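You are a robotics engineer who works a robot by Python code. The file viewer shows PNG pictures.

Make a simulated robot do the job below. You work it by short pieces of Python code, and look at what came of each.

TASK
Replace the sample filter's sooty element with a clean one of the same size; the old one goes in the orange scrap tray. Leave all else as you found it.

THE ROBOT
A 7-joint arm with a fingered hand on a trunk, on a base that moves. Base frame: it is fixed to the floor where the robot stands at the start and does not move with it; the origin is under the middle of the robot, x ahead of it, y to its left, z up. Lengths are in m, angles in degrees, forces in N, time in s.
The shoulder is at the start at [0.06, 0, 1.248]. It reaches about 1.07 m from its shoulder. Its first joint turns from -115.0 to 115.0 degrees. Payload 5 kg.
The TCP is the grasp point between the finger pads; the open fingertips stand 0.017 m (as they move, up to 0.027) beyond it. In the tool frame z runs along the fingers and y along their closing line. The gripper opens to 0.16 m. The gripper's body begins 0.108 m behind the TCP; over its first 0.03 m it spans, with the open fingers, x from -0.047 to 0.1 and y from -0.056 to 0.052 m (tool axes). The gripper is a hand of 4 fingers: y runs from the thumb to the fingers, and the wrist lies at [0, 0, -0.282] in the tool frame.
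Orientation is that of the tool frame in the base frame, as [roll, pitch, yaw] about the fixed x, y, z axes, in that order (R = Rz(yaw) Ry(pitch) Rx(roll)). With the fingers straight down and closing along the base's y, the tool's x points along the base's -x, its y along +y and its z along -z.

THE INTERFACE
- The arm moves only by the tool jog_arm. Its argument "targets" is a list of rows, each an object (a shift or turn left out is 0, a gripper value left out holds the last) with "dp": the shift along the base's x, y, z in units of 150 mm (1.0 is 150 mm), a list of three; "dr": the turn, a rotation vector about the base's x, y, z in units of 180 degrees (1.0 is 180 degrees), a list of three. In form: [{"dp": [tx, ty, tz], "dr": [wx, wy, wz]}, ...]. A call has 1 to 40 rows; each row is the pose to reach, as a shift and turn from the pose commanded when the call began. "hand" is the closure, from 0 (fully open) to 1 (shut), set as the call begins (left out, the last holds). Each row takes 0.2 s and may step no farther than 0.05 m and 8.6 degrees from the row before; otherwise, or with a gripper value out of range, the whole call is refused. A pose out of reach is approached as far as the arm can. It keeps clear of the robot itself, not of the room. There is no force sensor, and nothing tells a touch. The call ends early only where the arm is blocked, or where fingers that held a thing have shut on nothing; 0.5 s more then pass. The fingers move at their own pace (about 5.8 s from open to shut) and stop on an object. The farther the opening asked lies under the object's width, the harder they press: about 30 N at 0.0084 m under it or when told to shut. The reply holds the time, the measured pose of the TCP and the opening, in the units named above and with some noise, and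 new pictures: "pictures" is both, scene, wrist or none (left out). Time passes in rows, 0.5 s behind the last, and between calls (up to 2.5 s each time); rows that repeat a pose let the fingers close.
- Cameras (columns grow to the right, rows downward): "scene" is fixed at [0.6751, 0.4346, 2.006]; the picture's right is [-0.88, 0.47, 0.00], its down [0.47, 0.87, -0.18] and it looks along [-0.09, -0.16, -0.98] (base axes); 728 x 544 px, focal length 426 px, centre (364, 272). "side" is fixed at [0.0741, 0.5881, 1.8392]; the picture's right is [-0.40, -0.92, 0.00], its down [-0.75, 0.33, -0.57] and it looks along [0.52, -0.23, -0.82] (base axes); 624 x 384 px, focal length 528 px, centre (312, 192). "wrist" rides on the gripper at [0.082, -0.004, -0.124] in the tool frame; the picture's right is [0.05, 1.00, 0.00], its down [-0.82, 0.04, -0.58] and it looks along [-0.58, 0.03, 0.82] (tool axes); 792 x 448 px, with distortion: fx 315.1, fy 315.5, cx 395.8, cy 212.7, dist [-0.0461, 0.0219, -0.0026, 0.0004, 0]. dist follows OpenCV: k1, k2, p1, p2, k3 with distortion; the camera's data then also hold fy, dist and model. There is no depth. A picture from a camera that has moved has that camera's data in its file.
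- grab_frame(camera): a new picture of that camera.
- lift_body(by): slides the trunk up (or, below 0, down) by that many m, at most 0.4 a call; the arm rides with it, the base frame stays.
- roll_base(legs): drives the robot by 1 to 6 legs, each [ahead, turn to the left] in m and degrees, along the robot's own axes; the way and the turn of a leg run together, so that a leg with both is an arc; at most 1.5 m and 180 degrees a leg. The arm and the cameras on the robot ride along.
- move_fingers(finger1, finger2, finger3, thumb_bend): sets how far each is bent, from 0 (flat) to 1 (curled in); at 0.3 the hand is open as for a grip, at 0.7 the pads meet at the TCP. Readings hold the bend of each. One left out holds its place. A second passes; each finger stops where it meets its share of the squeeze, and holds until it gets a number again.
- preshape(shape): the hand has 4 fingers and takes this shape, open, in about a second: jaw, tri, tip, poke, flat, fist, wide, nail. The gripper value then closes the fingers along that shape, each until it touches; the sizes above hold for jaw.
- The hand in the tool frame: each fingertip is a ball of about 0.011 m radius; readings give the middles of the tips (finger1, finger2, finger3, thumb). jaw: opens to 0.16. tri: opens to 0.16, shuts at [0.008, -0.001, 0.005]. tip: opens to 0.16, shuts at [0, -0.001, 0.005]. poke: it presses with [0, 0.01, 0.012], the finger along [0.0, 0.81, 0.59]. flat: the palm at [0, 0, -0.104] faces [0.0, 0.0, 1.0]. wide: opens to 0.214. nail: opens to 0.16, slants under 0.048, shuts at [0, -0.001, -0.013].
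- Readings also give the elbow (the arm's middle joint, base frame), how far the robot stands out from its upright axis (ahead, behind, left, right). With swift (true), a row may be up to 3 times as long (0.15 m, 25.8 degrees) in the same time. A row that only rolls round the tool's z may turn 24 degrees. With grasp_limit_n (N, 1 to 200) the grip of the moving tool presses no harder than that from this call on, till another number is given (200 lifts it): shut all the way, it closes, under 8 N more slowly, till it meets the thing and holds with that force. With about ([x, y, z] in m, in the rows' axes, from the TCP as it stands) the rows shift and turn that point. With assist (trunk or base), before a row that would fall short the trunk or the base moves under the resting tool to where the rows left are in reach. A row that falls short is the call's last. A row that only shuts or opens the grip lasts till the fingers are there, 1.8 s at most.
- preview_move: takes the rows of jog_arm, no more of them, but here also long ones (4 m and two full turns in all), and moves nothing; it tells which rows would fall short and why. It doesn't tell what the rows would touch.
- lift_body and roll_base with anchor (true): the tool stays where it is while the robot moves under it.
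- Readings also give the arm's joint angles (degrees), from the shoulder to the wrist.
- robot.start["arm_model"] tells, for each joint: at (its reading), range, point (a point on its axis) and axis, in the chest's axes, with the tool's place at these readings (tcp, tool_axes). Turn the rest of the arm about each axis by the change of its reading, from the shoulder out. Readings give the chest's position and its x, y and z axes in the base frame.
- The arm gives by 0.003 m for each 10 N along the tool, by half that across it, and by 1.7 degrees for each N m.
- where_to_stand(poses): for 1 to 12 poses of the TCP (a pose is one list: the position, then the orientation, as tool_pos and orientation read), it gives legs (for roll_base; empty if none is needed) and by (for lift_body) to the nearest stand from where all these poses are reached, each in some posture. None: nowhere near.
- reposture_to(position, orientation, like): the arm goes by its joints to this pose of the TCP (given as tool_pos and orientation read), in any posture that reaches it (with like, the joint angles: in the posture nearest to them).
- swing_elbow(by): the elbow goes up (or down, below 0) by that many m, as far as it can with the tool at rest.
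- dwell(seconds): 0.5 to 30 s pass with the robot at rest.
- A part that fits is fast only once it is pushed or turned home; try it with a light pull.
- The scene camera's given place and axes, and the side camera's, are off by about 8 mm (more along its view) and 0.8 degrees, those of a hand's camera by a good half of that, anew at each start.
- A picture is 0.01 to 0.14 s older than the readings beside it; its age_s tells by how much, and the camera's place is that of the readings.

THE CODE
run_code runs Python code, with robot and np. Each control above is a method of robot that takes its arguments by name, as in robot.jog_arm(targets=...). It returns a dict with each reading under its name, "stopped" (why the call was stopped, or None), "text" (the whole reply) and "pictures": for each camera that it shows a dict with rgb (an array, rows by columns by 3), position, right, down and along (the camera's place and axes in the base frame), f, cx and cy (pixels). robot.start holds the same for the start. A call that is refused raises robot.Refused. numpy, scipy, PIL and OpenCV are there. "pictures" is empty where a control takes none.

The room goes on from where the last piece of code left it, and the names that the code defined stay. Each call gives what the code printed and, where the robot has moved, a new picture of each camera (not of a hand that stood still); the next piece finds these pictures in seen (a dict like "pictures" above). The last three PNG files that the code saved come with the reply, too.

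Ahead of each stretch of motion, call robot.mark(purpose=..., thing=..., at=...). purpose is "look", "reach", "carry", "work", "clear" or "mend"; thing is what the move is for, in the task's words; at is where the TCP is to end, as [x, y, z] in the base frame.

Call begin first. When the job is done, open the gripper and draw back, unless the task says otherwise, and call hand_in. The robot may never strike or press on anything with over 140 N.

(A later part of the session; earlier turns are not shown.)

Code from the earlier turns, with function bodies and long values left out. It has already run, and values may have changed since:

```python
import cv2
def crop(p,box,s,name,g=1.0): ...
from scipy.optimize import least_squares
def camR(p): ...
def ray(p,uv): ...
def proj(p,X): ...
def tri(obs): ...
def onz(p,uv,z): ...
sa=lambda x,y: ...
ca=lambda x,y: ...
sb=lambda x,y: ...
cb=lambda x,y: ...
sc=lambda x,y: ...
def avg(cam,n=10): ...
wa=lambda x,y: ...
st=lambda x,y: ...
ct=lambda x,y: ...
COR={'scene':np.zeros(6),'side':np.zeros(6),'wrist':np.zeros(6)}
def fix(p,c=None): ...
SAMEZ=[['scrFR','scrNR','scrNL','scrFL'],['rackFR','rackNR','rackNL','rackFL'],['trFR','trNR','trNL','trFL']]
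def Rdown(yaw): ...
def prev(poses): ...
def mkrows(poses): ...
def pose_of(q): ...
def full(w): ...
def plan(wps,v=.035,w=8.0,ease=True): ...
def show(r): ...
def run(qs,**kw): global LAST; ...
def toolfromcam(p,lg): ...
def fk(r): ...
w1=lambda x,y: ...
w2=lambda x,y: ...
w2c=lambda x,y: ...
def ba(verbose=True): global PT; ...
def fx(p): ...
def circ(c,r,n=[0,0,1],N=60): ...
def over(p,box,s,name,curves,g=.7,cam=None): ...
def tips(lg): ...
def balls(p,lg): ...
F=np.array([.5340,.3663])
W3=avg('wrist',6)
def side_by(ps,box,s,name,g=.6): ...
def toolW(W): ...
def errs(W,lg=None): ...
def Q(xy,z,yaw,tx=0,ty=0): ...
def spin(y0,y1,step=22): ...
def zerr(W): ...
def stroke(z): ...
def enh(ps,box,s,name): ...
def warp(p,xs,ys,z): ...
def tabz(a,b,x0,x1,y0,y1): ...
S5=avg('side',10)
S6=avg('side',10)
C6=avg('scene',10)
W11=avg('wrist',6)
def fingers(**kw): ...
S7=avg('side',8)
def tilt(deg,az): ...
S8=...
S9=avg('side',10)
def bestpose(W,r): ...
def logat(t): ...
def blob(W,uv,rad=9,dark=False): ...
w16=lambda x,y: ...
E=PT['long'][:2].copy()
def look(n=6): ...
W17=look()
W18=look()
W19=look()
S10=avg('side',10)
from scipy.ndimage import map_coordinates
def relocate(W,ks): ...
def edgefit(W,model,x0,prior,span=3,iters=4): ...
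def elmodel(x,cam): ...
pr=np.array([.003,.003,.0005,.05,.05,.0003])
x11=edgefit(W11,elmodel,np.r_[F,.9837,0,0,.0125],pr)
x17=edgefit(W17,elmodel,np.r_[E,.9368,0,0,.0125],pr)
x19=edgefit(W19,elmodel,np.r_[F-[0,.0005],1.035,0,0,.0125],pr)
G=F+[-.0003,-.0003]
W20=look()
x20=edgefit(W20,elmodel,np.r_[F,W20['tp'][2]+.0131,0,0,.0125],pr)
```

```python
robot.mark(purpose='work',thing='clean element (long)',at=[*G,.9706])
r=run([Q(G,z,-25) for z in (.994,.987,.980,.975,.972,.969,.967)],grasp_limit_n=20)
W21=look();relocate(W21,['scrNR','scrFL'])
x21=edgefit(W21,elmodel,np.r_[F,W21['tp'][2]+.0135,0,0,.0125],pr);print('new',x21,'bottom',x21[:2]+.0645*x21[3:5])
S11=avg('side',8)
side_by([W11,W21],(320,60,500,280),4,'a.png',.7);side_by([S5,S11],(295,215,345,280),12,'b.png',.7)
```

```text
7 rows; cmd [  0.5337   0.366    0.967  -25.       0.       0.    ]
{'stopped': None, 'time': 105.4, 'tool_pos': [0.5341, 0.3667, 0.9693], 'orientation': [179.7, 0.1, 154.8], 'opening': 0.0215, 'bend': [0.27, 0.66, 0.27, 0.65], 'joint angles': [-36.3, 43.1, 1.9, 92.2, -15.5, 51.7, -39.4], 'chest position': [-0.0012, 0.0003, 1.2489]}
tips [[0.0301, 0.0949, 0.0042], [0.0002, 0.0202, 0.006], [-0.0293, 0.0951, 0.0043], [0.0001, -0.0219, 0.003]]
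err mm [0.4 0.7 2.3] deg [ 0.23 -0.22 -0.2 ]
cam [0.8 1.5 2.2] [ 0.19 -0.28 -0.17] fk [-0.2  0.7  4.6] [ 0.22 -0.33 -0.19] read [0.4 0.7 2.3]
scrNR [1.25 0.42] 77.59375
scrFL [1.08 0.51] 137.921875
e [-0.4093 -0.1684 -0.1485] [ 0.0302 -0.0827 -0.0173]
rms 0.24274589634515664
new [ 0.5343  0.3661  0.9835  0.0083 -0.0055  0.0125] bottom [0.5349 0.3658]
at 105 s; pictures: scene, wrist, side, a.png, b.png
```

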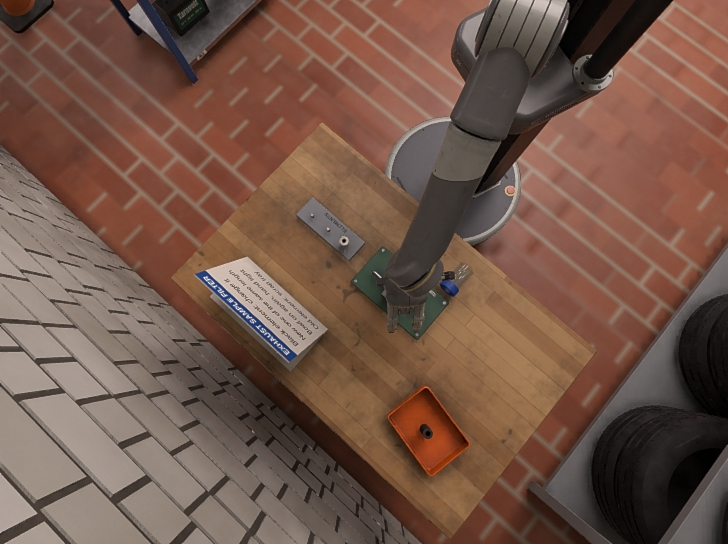

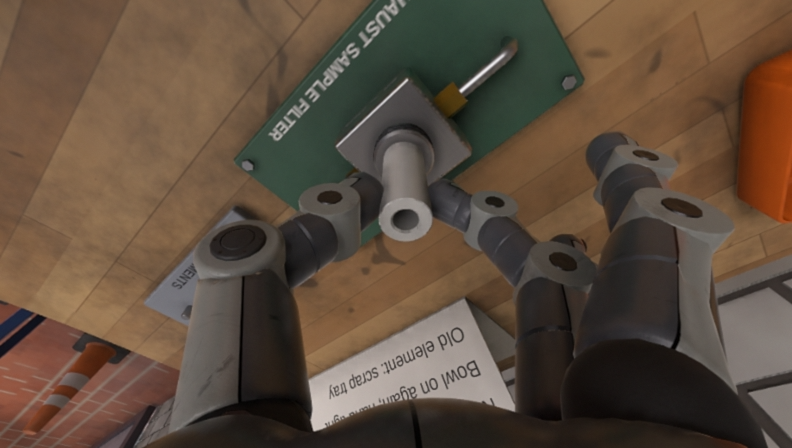

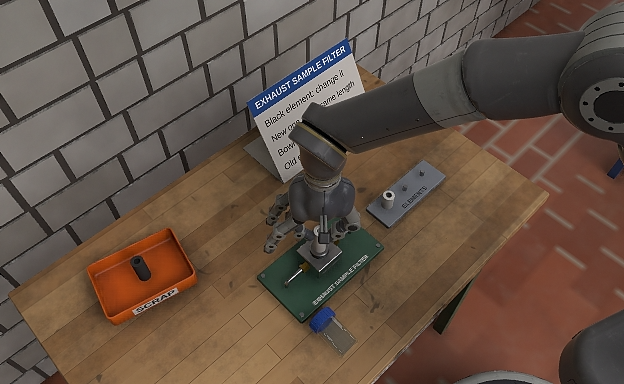

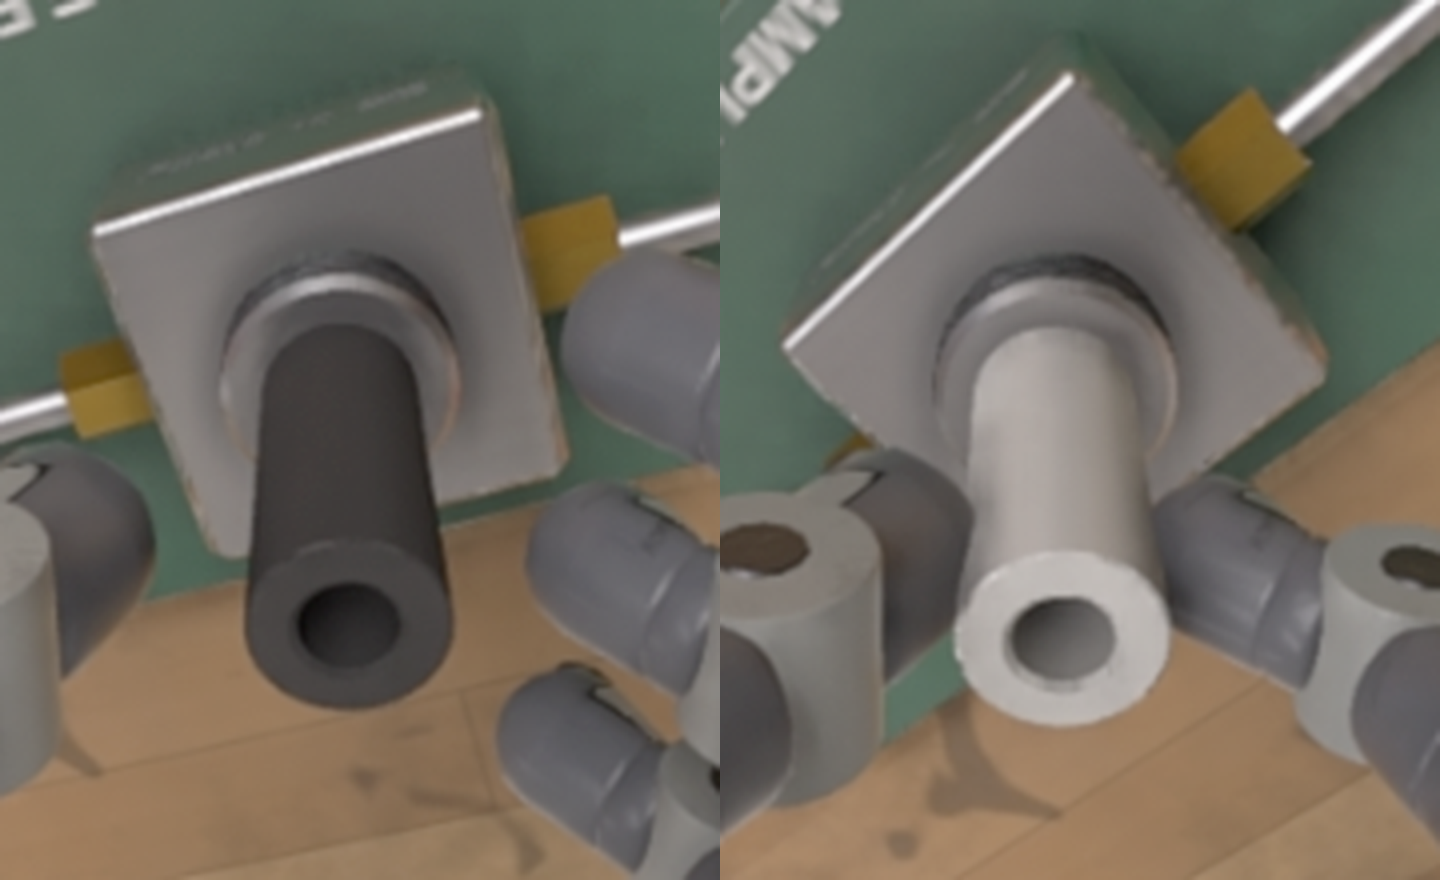

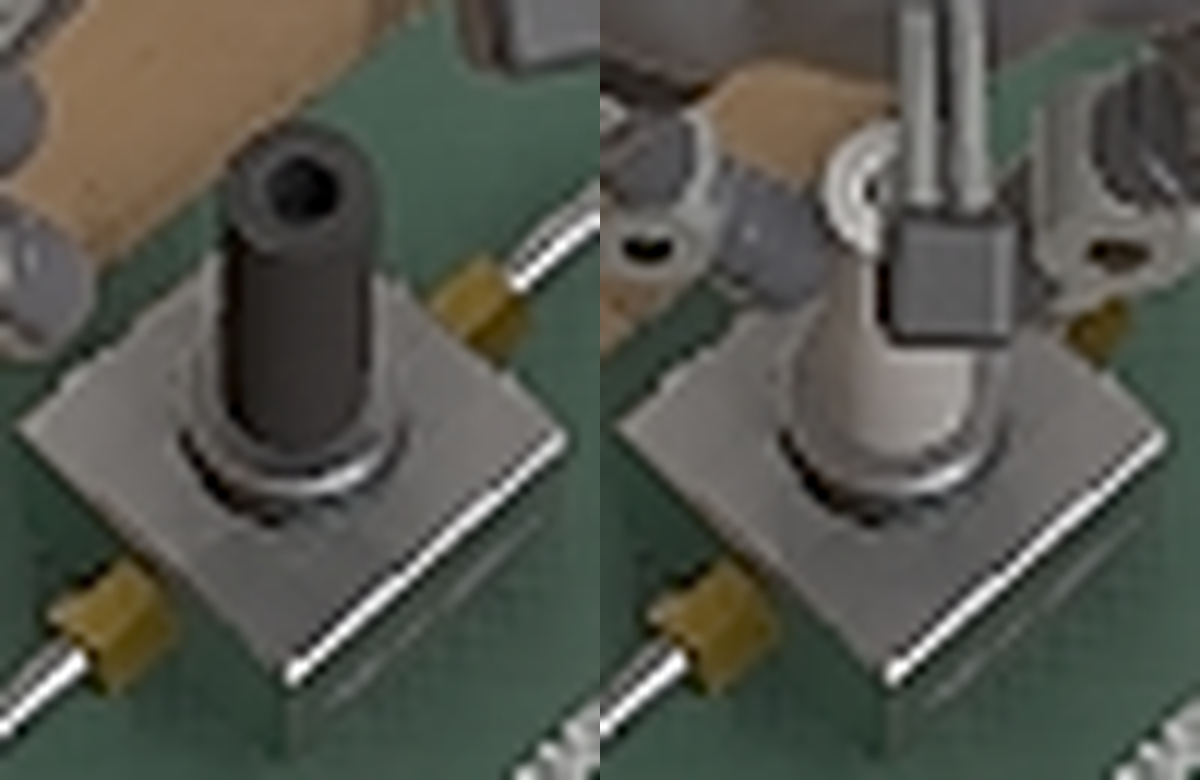

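```python
r=run([Q(G,z,-25) for z in (.970,.9722)])
W22=look();relocate(W22,['scrNR','scrFL'])
def flow(A,Bb,pts):
    g=lambda W:cv2.cvtColor(W['rgb'],cv2.COLOR_RGB2GRAY);p=np.array(pts,np.float32)[:,None]
    q,s,e=cv2.calcOpticalFlowPyrLK(g(A),g(Bb),p,None,winSize=(21,21),maxLevel=2);return (q-p)[:,0]
print(flow(W21,W22,[(248,166),(569,82),(407,80),(338,146),(470,150),(405,218),(403,142),(465,299)]))
side_by([W21,W22],(320,60,500,280),4,'a.png',.7)
```

```text
2 rows; cmd [  0.5337   0.366    0.9722 -25.       0.       0.    ]
{'stopped': None, 'time': 106.3, 'tool_pos': [0.5332, 0.3662, 0.9713], 'orientation': [179.9, 0.0, 154.8], 'opening': 0.0215, 'bend': [0.27, 0.65, 0.27, 0.65], 'joint angles': [-36.3, 42.9, 1.9, 92.2, -15.6, 52.2, -39.6], 'chest position': [-0.0006, 0.0009, 1.2486]}
tips [[0.0301, 0.0949, 0.0042], [0.0002, 0.0202, 0.006], [-0.0293, 0.0951, 0.0043], [0.0001, -0.0219, 0.003]]
err mm [-0.5  0.2 -0.9] deg [ 0.09 -0.04 -0.2 ]
cam [ 0.3 -0.1  0.1] [ 0.12  0.01 -0.06] fk [-0.7  0.6  0.7] [ 0.07 -0.11 -0.16] read [-0.5  0.2 -0.9]
scrNR [-0.67  0.39] 74.890625
scrFL [0.51 0.25] 135.640625
e [ 0.016  -0.2944  0.6178] [ 0.0209  0.0161 -0.0104]
[[ 0.8221 -0.8882]
 [-0.2408  0.0946]
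 [ 0.0663 -0.06  ]
 [ 0.7979 -0.9073]
 [-0.508  -0.3266]
 [ 0.1935 -1.305 ]
 [-1.3111 -0.0437]
 [-0.1768 -0.2448]]
at 106 s; pictures: scene, wrist, side, a.png
```

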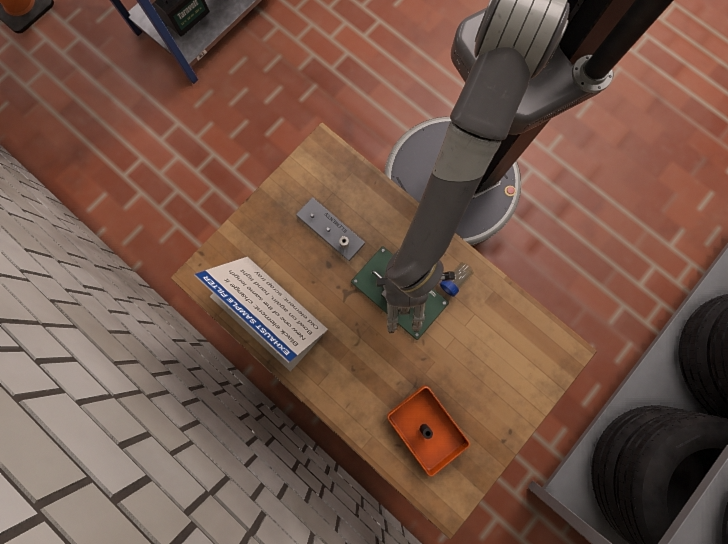

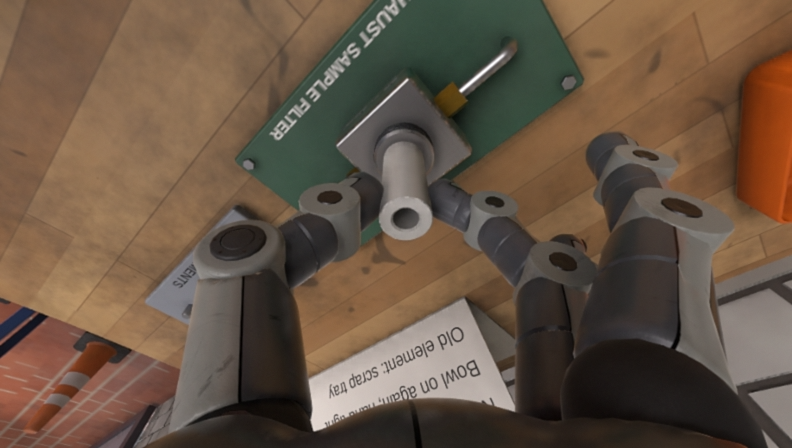

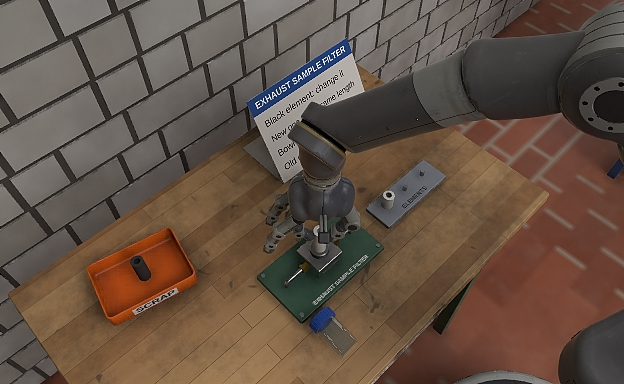

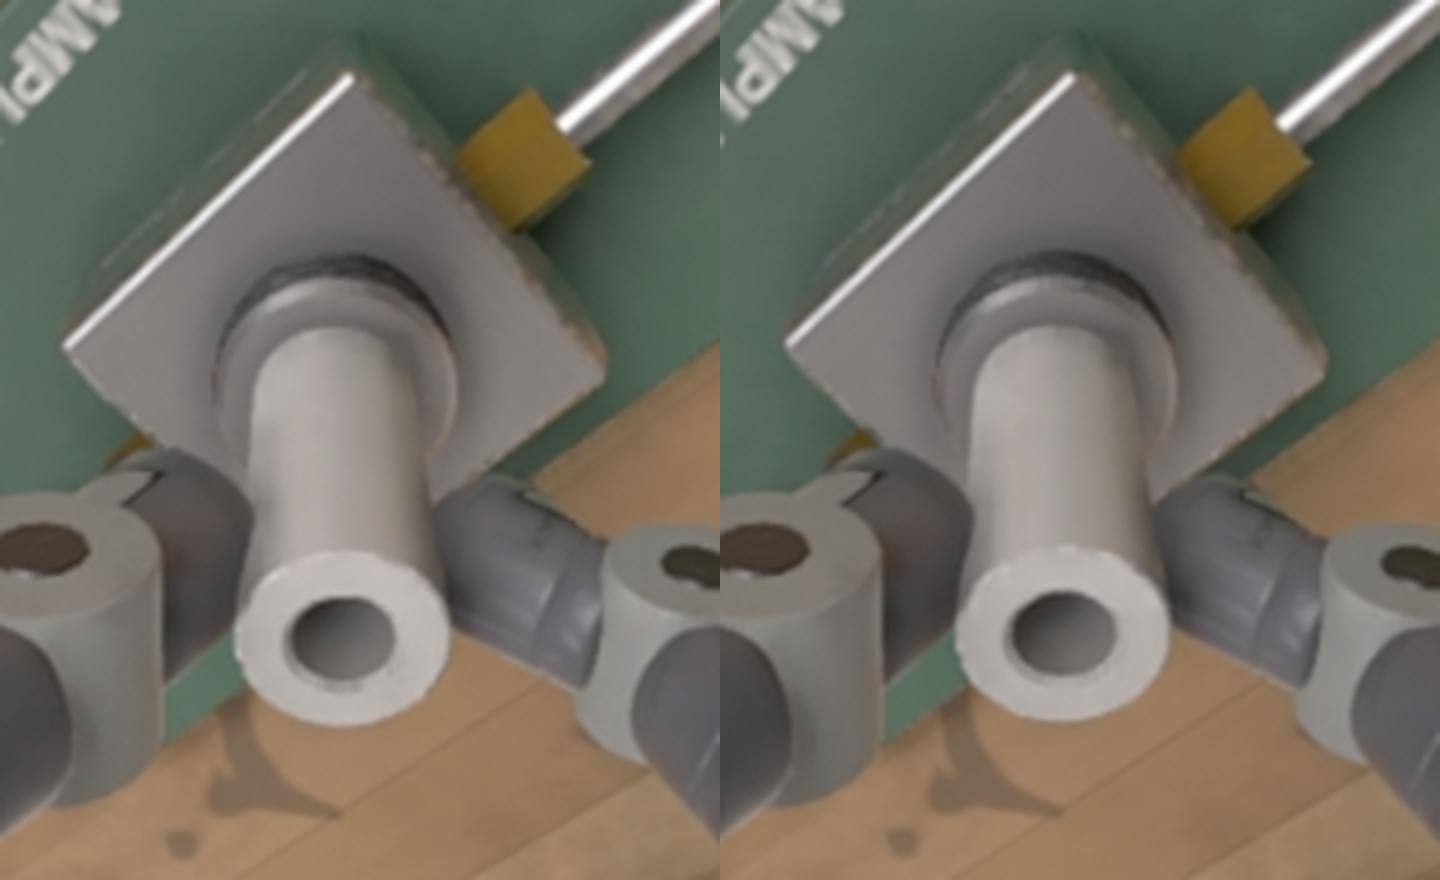

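```python
def hullpts(p,c0,c1,r):
    ax=c1-c0;uv=proj(fx(p),np.r_[circ(c0,r,ax,40),circ(c1,r,ax,40)]).astype(np.float32);return cv2.convexHull(uv)
sA=lambda x,y:(290+x/8,290+y/8);cA=lambda x,y:(425+x/10,235+y/10)
def bluecont(p,box):
    a=cv2.resize(p['rgb'][box[1]:box[3],box[0]:box[2]].astype(np.float32),None,fx=6,fy=6,interpolation=cv2.INTER_CUBIC)
    m=((a[...,2]-a[...,0])>3)&(a[...,2]>a[...,1]+5)
    c=max(cv2.findContours(m.astype(np.uint8),cv2.RETR_EXTERNAL,cv2.CHAIN_APPROX_NONE)[0],key=cv2.contourArea)[::8,0]
    return (c+.5)/6+box[:2]
oc=[(S6,bluecont(S6,(300,298,345,345))),(C6,bluecont(C6,(435,272,465,302)))]
ob=[(S6,[sA(*a) for a in [(225,358),(310,455),(392,545),(360,212),(450,305),(543,403),(490,480)]]),(C6,[cA(*a) for a in [(360,270),(290,350),(492,375),(420,460),(440,298)]])]
def bowlres(x):
    c=np.r_[x[:2],x[7]];a=np.array([np.cos(x[2]),np.sin(x[2]),x[8]]);r=[]
    for O,L,R_,w in [(oc,x[3],x[4],1),(ob,x[5],x[6],2)]:
        for p,U in O:
            h=hullpts(p,c,c-L*a,R_);r+=[w*cv2.pointPolygonTest(h,(float(u),float(v)),True) for u,v in U]
    return np.r_[r,(x[8]-.06)/.02]
s=least_squares(bowlres,[.41,.43,.35,.019,.0265,.086,.022,.888,.06],diff_step=1e-3,x_scale=[.001,.001,.02,.001,.001,.001,.001,.001,.02],loss='soft_l1');xb=s.x;print(xb,np.degrees(xb[2]),np.abs(s.fun).mean())
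def bowlcurves(c,a,Lc,Rc,L,R_): return [circ(c,Rc,a),circ(c-Lc*a,Rc,a),circ(c-L*a,R_,a),circ(c-Lc*a,R_,a)]
cB=np.r_[xb[:2],xb[7]];aB=np.array([np.cos(xb[2]),np.sin(xb[2]),xb[8]]);aB/=np.linalg.norm(aB)
S12=avg('side',8)
over(S12,(295,295,370,365),12,'a.png',bowlcurves(cB,aB,*xb[3:7]))
over(W3,(340,100,480,290),7,'b.png',bowlcurves(np.r_[F,.9055],np.array([0,0,-1.]),*xb[3:7]))
```

```text
[0.4154 0.4206 0.3005 0.0195 0.0255 0.0831 0.0233 0.8887 0.0363] 17.219343566234212 0.4123914482886677
at 106 s; pictures: a.png, b.png
```

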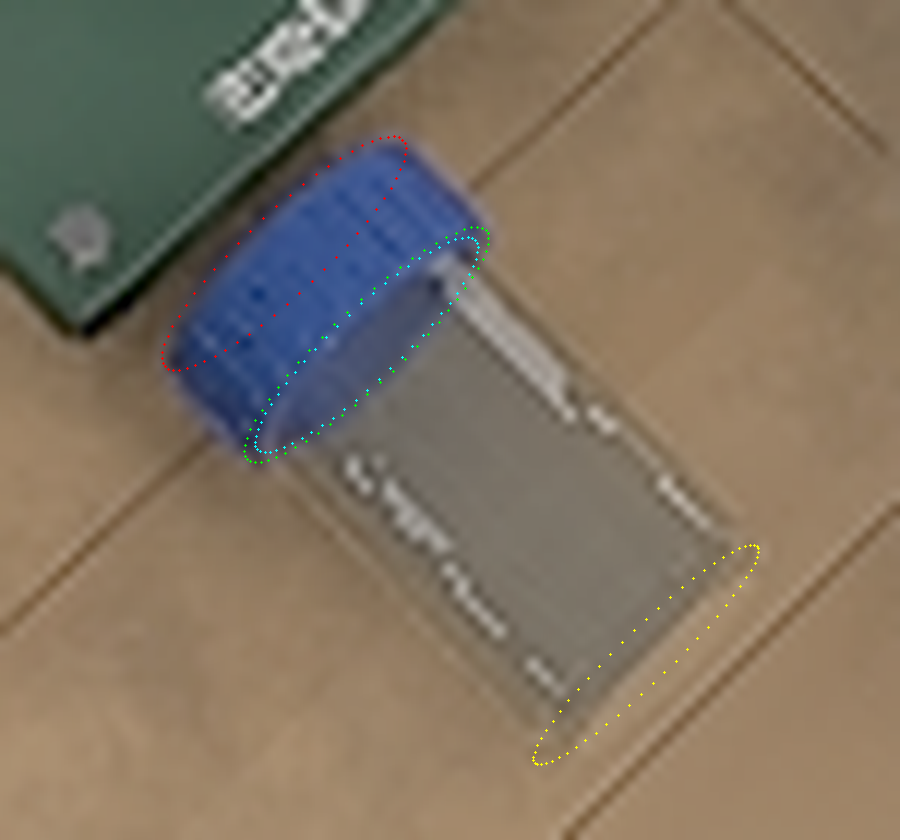

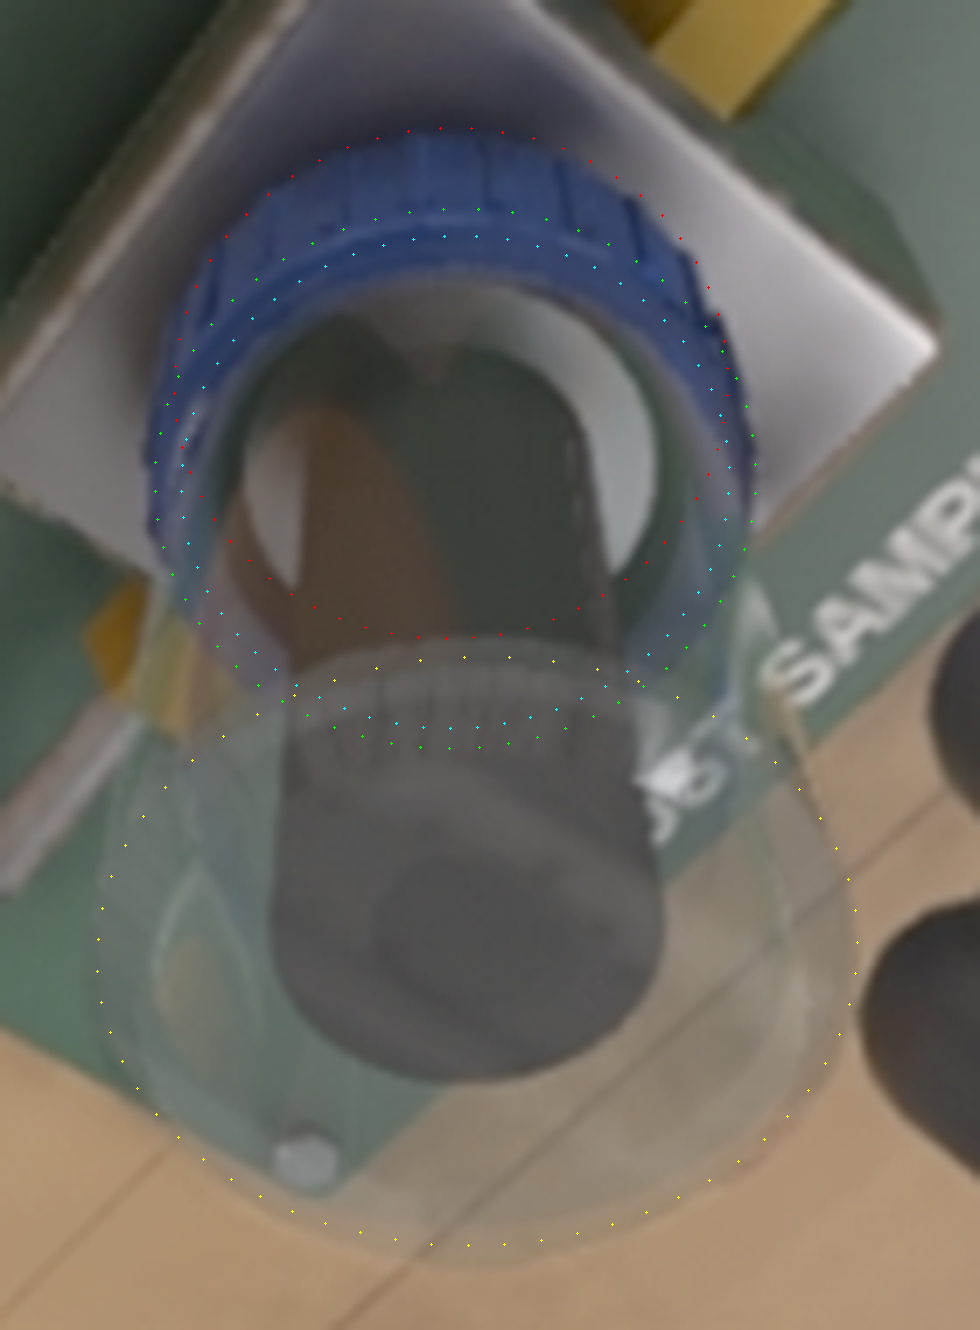

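```python
for S in (S5,S6,S7,S8,S9,S10,S11,S12):
    a=S['rgb'][298:345,300:345].astype(float);w=np.clip(a[...,2]-a[...,0]-10,0,None)*(a[...,2]>a[...,1]+5);yy,xx=np.mgrid[:w.shape[0],:w.shape[1]];print(np.round([(w*xx).sum()/w.sum(),(w*yy).sum()/w.sum()],2),end=' ')
print()
az=np.degrees(xb[2]);g=cB-.044*aB;print(g)
pre=[[*G,1.02,-25],[g[0]-.012,g[1]-.004,.96,az,*tilt(14,az)],[g[0],g[1],.891,az,*tilt(14,az)],[g[0],g[1],.96,az,*tilt(14,az)]]
for phi in (70,85,100):
    print(phi);prev([pose_of(full(q)) for q in pre+[[.44,.40,1.06,(az+phi-180)/2,*tilt(45,(az+3*phi)/4)],[*F,1.05,phi-180,*tilt(78,phi)],[*F,.955,phi-180,*tilt(78,phi)]]])
```

```text
[21.51 20.04] [21.51 20.05] [21.53 20.05] [21.57 20.04] [21.6  20.01] [21.55 20.03] [21.53 20.07] [21.53 20.07] 
[0.3734 0.4076 0.8871]
70
every row is in reach
fingertips at the last pose, as now bent (base frame): [[0.627, 0.343, 0.983], [0.555, 0.365, 0.953], [0.623, 0.332, 0.925], [0.514, 0.377, 0.954]]
85
every row is in reach
fingertips at the last pose, as now bent (base frame): [[0.63, 0.368, 0.983], [0.555, 0.37, 0.953], [0.629, 0.356, 0.925], [0.512, 0.371, 0.954]]
100
every row is in reach
fingertips at the last pose, as now bent (base frame): [[0.626, 0.393, 0.983], [0.553, 0.376, 0.953], [0.628, 0.381, 0.925], [0.512, 0.365, 0.954]]
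at 106 s; pictures: scene, wrist, side
```

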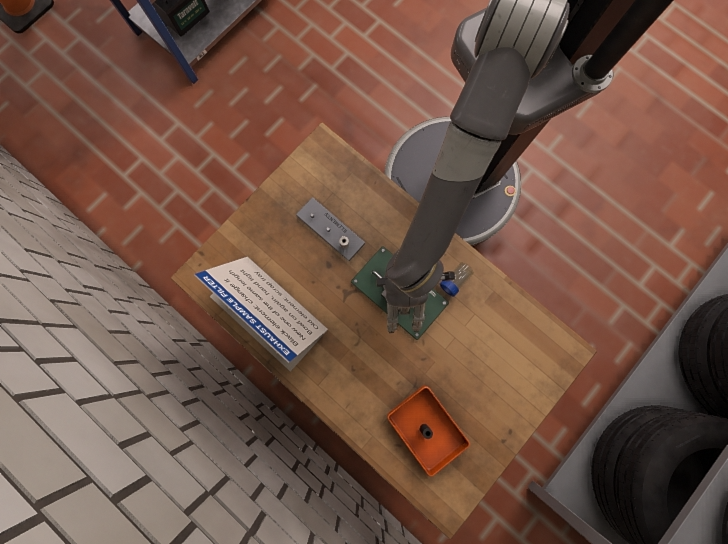

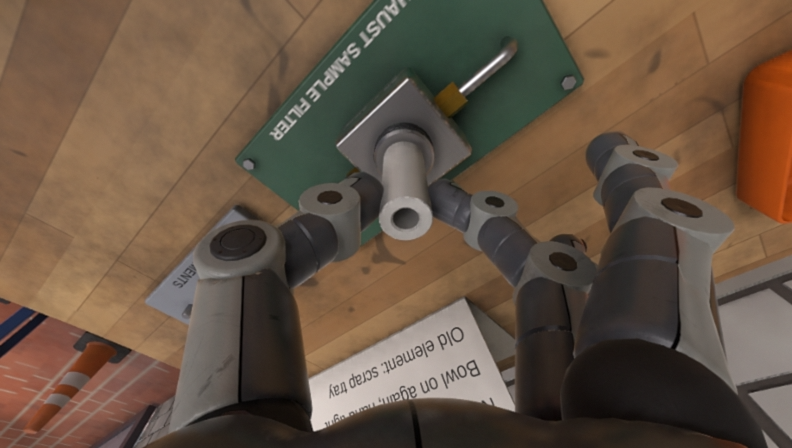

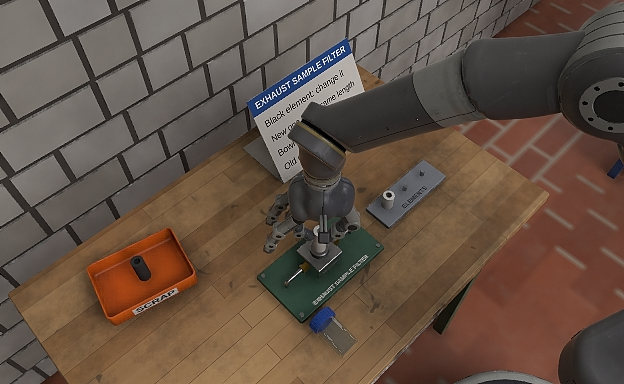

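```python
robot.mark(purpose='clear',thing='clean element (long)',at=[*G,1.02])
r=robot.preshape(shape='jaw');show(r)
robot.mark(purpose='mend',thing='filter bowl',at=[g[0],g[1],.891])
r=run(plan([[G[0]-.002,G[1],1.012,-24],[.50,.376,1.028,-14,*tilt(3,az)],[.40,.40,1.0,10,*tilt(12,az)],[g[0]-.016,g[1]-.005,.955,az,*tilt(14,az)]],v=.03),hand=.42,grasp_limit_n=18)
W23=look();S13=avg('side',10)
over(W23,(260,0,540,240),5,'a.png',bowlcurves(cB,aB,.019,.0255,.084,.023));side_by([S5,S13],(295,215,345,280),12,'b.png',.7)
```

```text
{'stopped': None, 'time': 107.2, 'tool_pos': [0.5329, 0.3657, 0.9715], 'orientation': [179.9, 0.0, 154.8], 'opening': 0.1592, 'bend': [0.3, 0.32, 0.3, 0.32], 'joint angles': [-36.3, 42.9, 1.9, 92.2, -15.6, 52.2, -39.6], 'chest position': [-0.0008, 0.0007, 1.2487]}
tips [[0.0305, 0.0913, 0.0063], [0.0, 0.0859, 0.0082], [-0.0304, 0.0898, 0.0062], [-0.0003, -0.0872, 0.0068]]
10 rows; cmd [  0.3574   0.4026   0.955   17.2193   4.1444 -13.3725]
{'stopped': None, 'time': 109.7, 'tool_pos': [0.3582, 0.4034, 0.9547], 'orientation': [179.9, 14.0, -163.0], 'opening': 0.0927, 'bend': [0.47, 0.47, 0.47, 0.48], 'joint angles': [-59.0, 30.9, -0.6, 121.8, -33.9, 21.8, -27.7], 'chest position': [-0.0006, 0.0006, 1.2487]}
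tips [[0.0301, 0.0571, 0.0067], [-0.0005, 0.0567, 0.0062], [-0.0303, 0.0571, 0.0063], [-0.0004, -0.0592, 0.0048]]
err mm [ 0.8  0.8 -0.3] deg [ 0.09  0.03 -0.2 ]
cam [0.4 0.8 0.5] [ 0.06  0.14 -0.03] fk [ 1.1 -0.   0.7] [ 0.05  0.07 -0.21] read [ 0.8  0.8 -0.3]
at 110 s; pictures: scene, wrist, side, a.png, b.png
```

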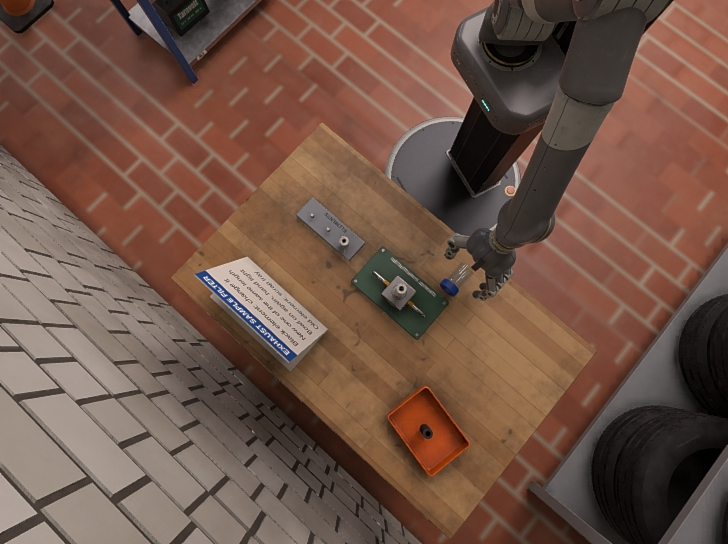

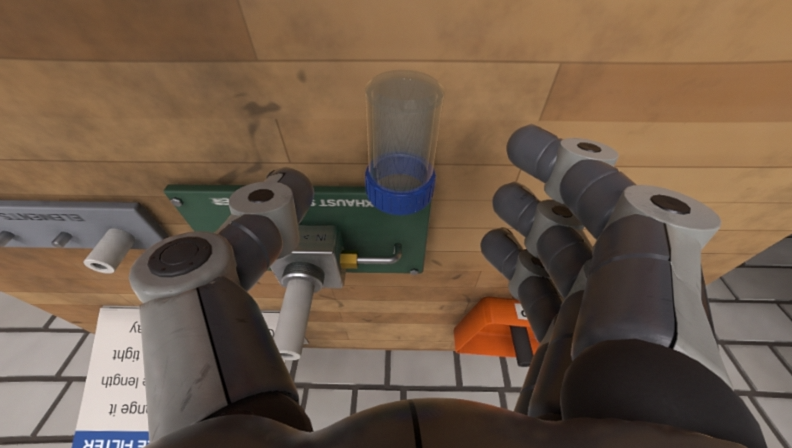

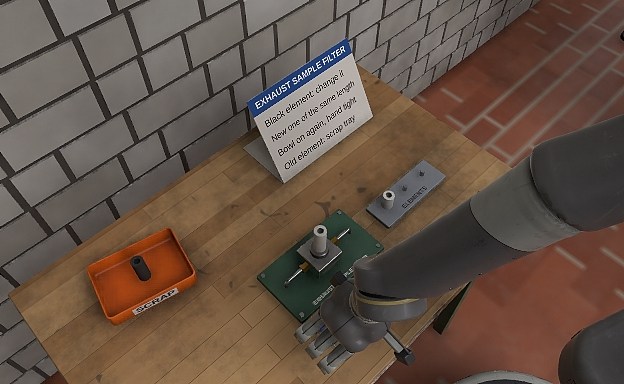

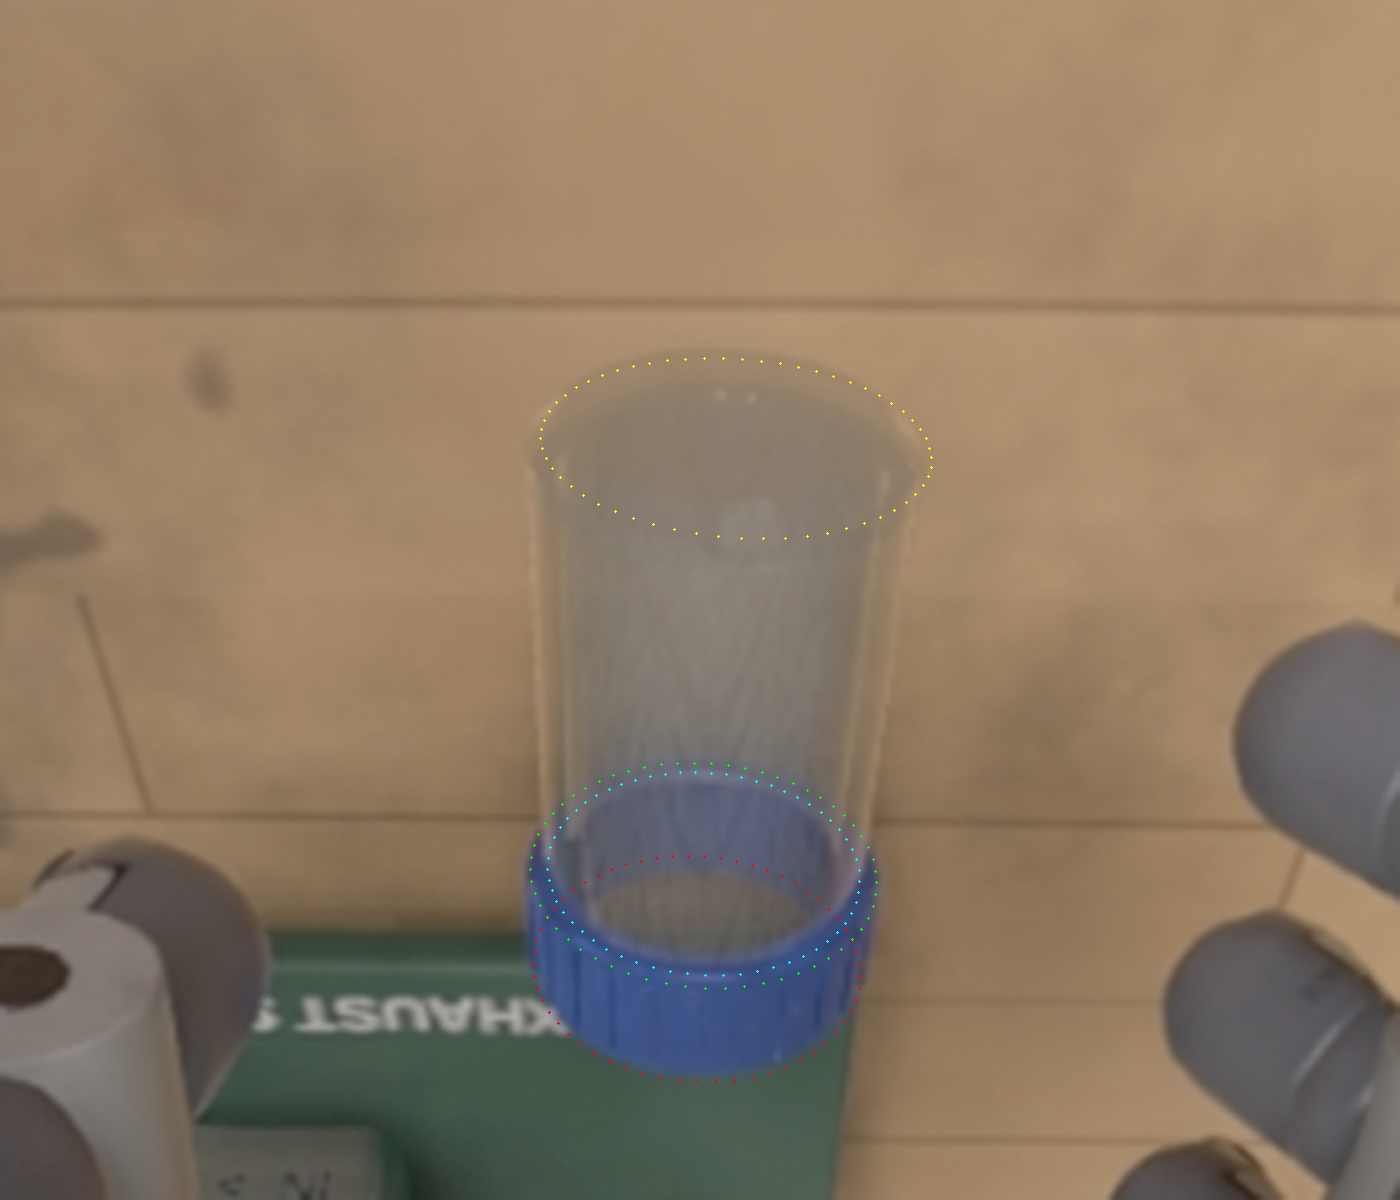

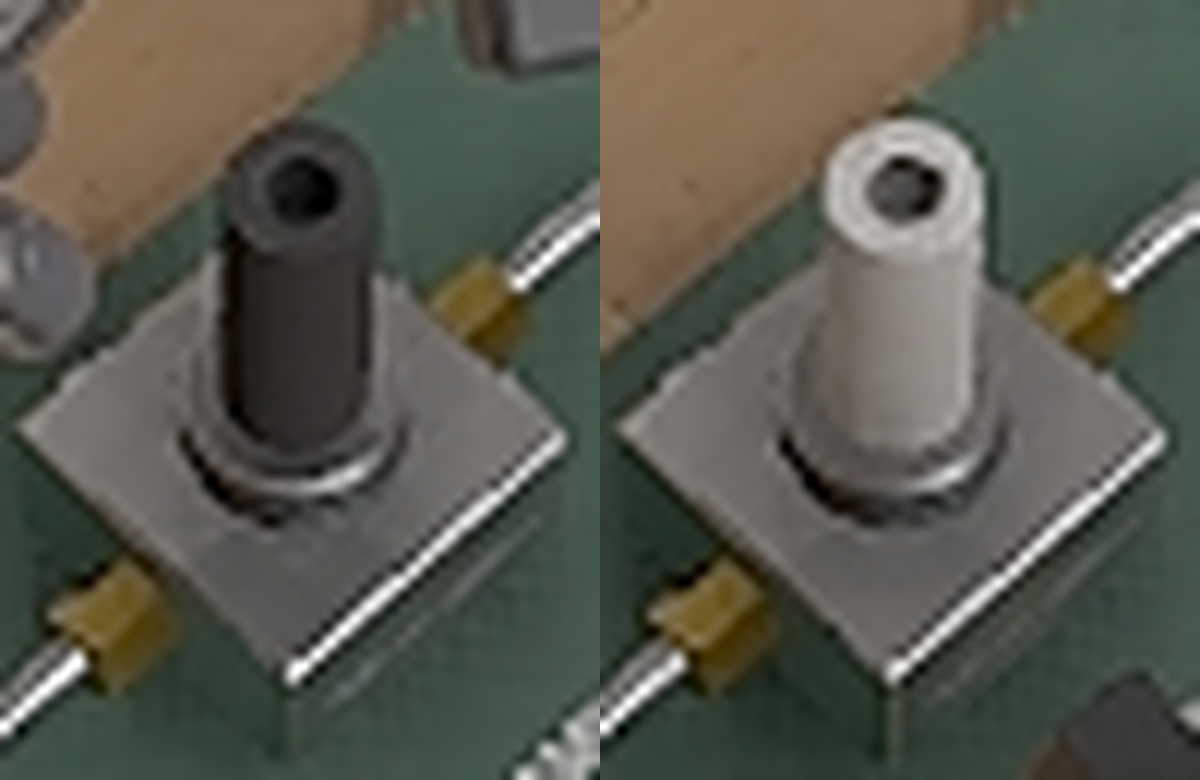

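```python
S13=avg('side',24);W23b=avg('wrist',16);W23['rgb']=W23b['rgb']
side_by([S5,S11,S12,S13],(307,220,333,262),17,'a.png',.7)
for S in (S5,S11,S12,S13): print(np.round(S['rgb'][247:259,318:321].astype(float).mean((1,2))), np.round(S['rgb'][221:229,317:319].astype(float).mean((1,2))))
relocate(W23,['scrNR','scrFL'])
over(W23,(255,240,345,375),9,'b.png',[circ([*F,.9837],.0125,N=30),circ([*F,.9195],.0125,N=30),circ([*F,.9195],.0195,N=30)])
crop(W23,(270,250,330,300),18,'c.png',.7)
```

```text
[23. 22. 22. 22. 21. 22. 33. 20. 95. 43. 26. 32.] [71. 64. 66. 72. 38. 28. 37. 40.]
[103. 101.  99.  98. 101.  88.  51.  54.  88.  43.  25.  32.] [ 40.  66.  58.  52.  89. 118. 120. 149.]
[106. 105. 102. 102. 106.  83.  51.  54.  88.  43.  25.  32.] [ 48.  66.  56.  47. 136. 149. 153. 162.]
[91. 92. 86. 84. 88. 67. 52. 53. 70. 38. 25. 30.] [ 74.  66.  67.  57. 105. 152. 145. 144.]
scrNR [-4.52  3.55] 236.59375
scrFL [0.32 5.29] 287.65625
Traceback (most recent call last):
  File "code46", line 5, in <module>
    relocate(W23,['scrNR','scrFL'])
    ~~~~~~~~^^^^^^^^^^^^^^^^^^^^^^^
  File "code39", line 11, in relocate
    s=least_squares(lambda e:np.r_[e/pr,np.concatenate([(proj(fix(W,COR['wrist']+e),X)-uv)/.3 for X,uv in ob])],np.zeros(6),x_scale=.001)
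  File "code39", line 11, in <lambda>
    s=least_squares(lambda e:np.r_[e/pr,np.concatenate([(proj(fix(W,COR['wrist']+e),X)-uv)/.3 for X,uv in ob])],np.zeros(6),x_scale=.001)
                                        ~~~~~~~~~~~~~~^^^^^^^^^^^^^^^^^^^^^^^^^^^^^^^^^^^^^^^^^^^^^^^^^^^^^^^^
ValueError: need at least one array to concatenate
at 110 s; pictures: a.png
```

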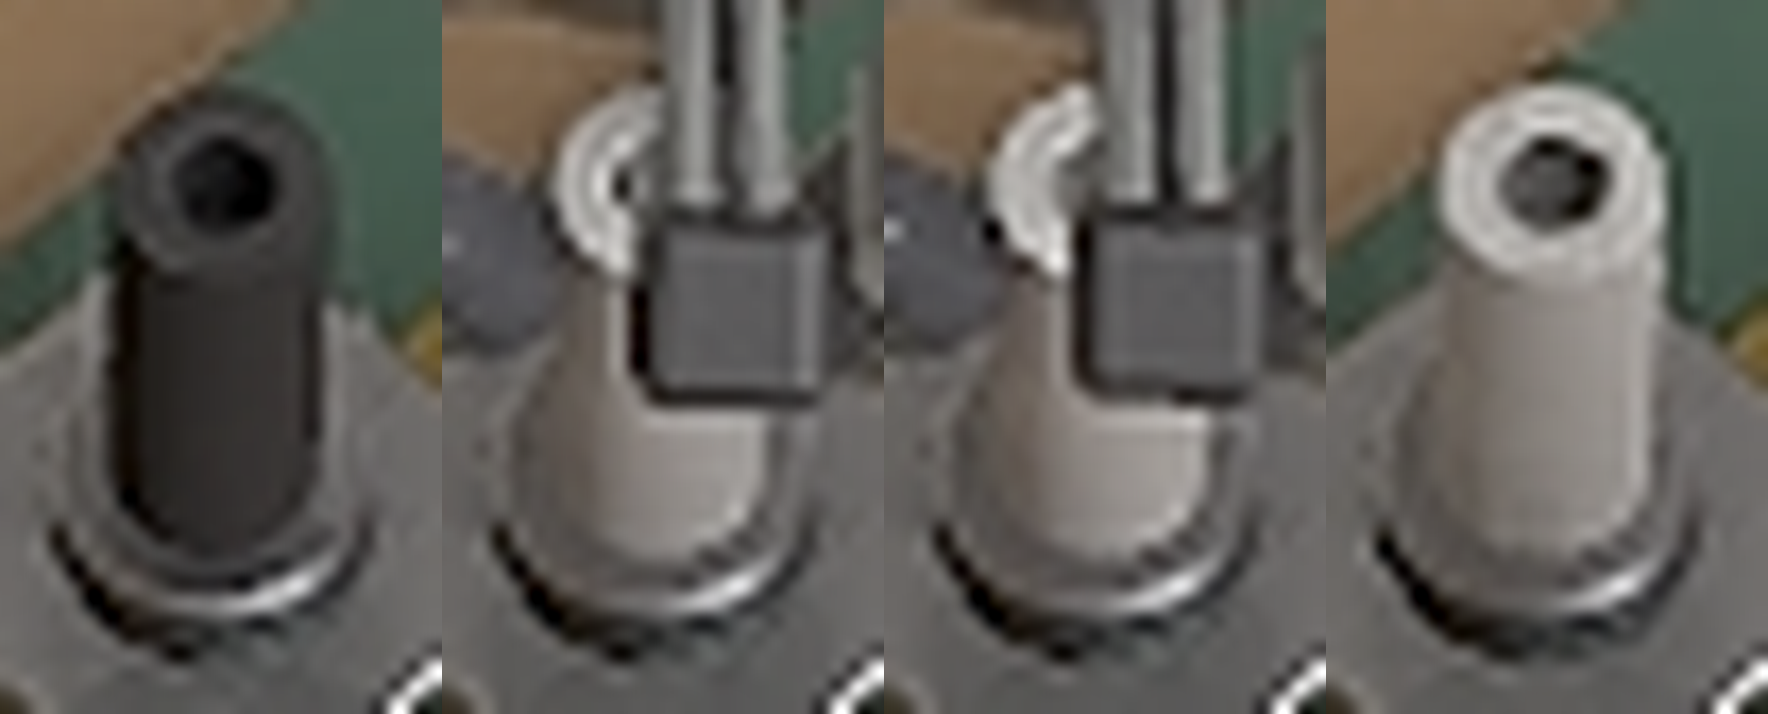

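```python
over(W23,(255,240,345,375),9,'b.png',[circ([*F,.9837],.0125,N=30),circ([*F,.9195],.0125,N=30),circ([*F,.9195],.0195,N=30),circ([*F,.905],.0195,N=30)])
crop(W23,(270,250,330,300),18,'c.png',.7)
over(W23,(160,180,440,300),5,'a.png',[[PT[k] for k in SAMEZ[0]],[PT[k] for k in ['blkNL','blkNR','blkFL']]])
```

```text
at 110 s; pictures: b.png, c.png, a.png
```

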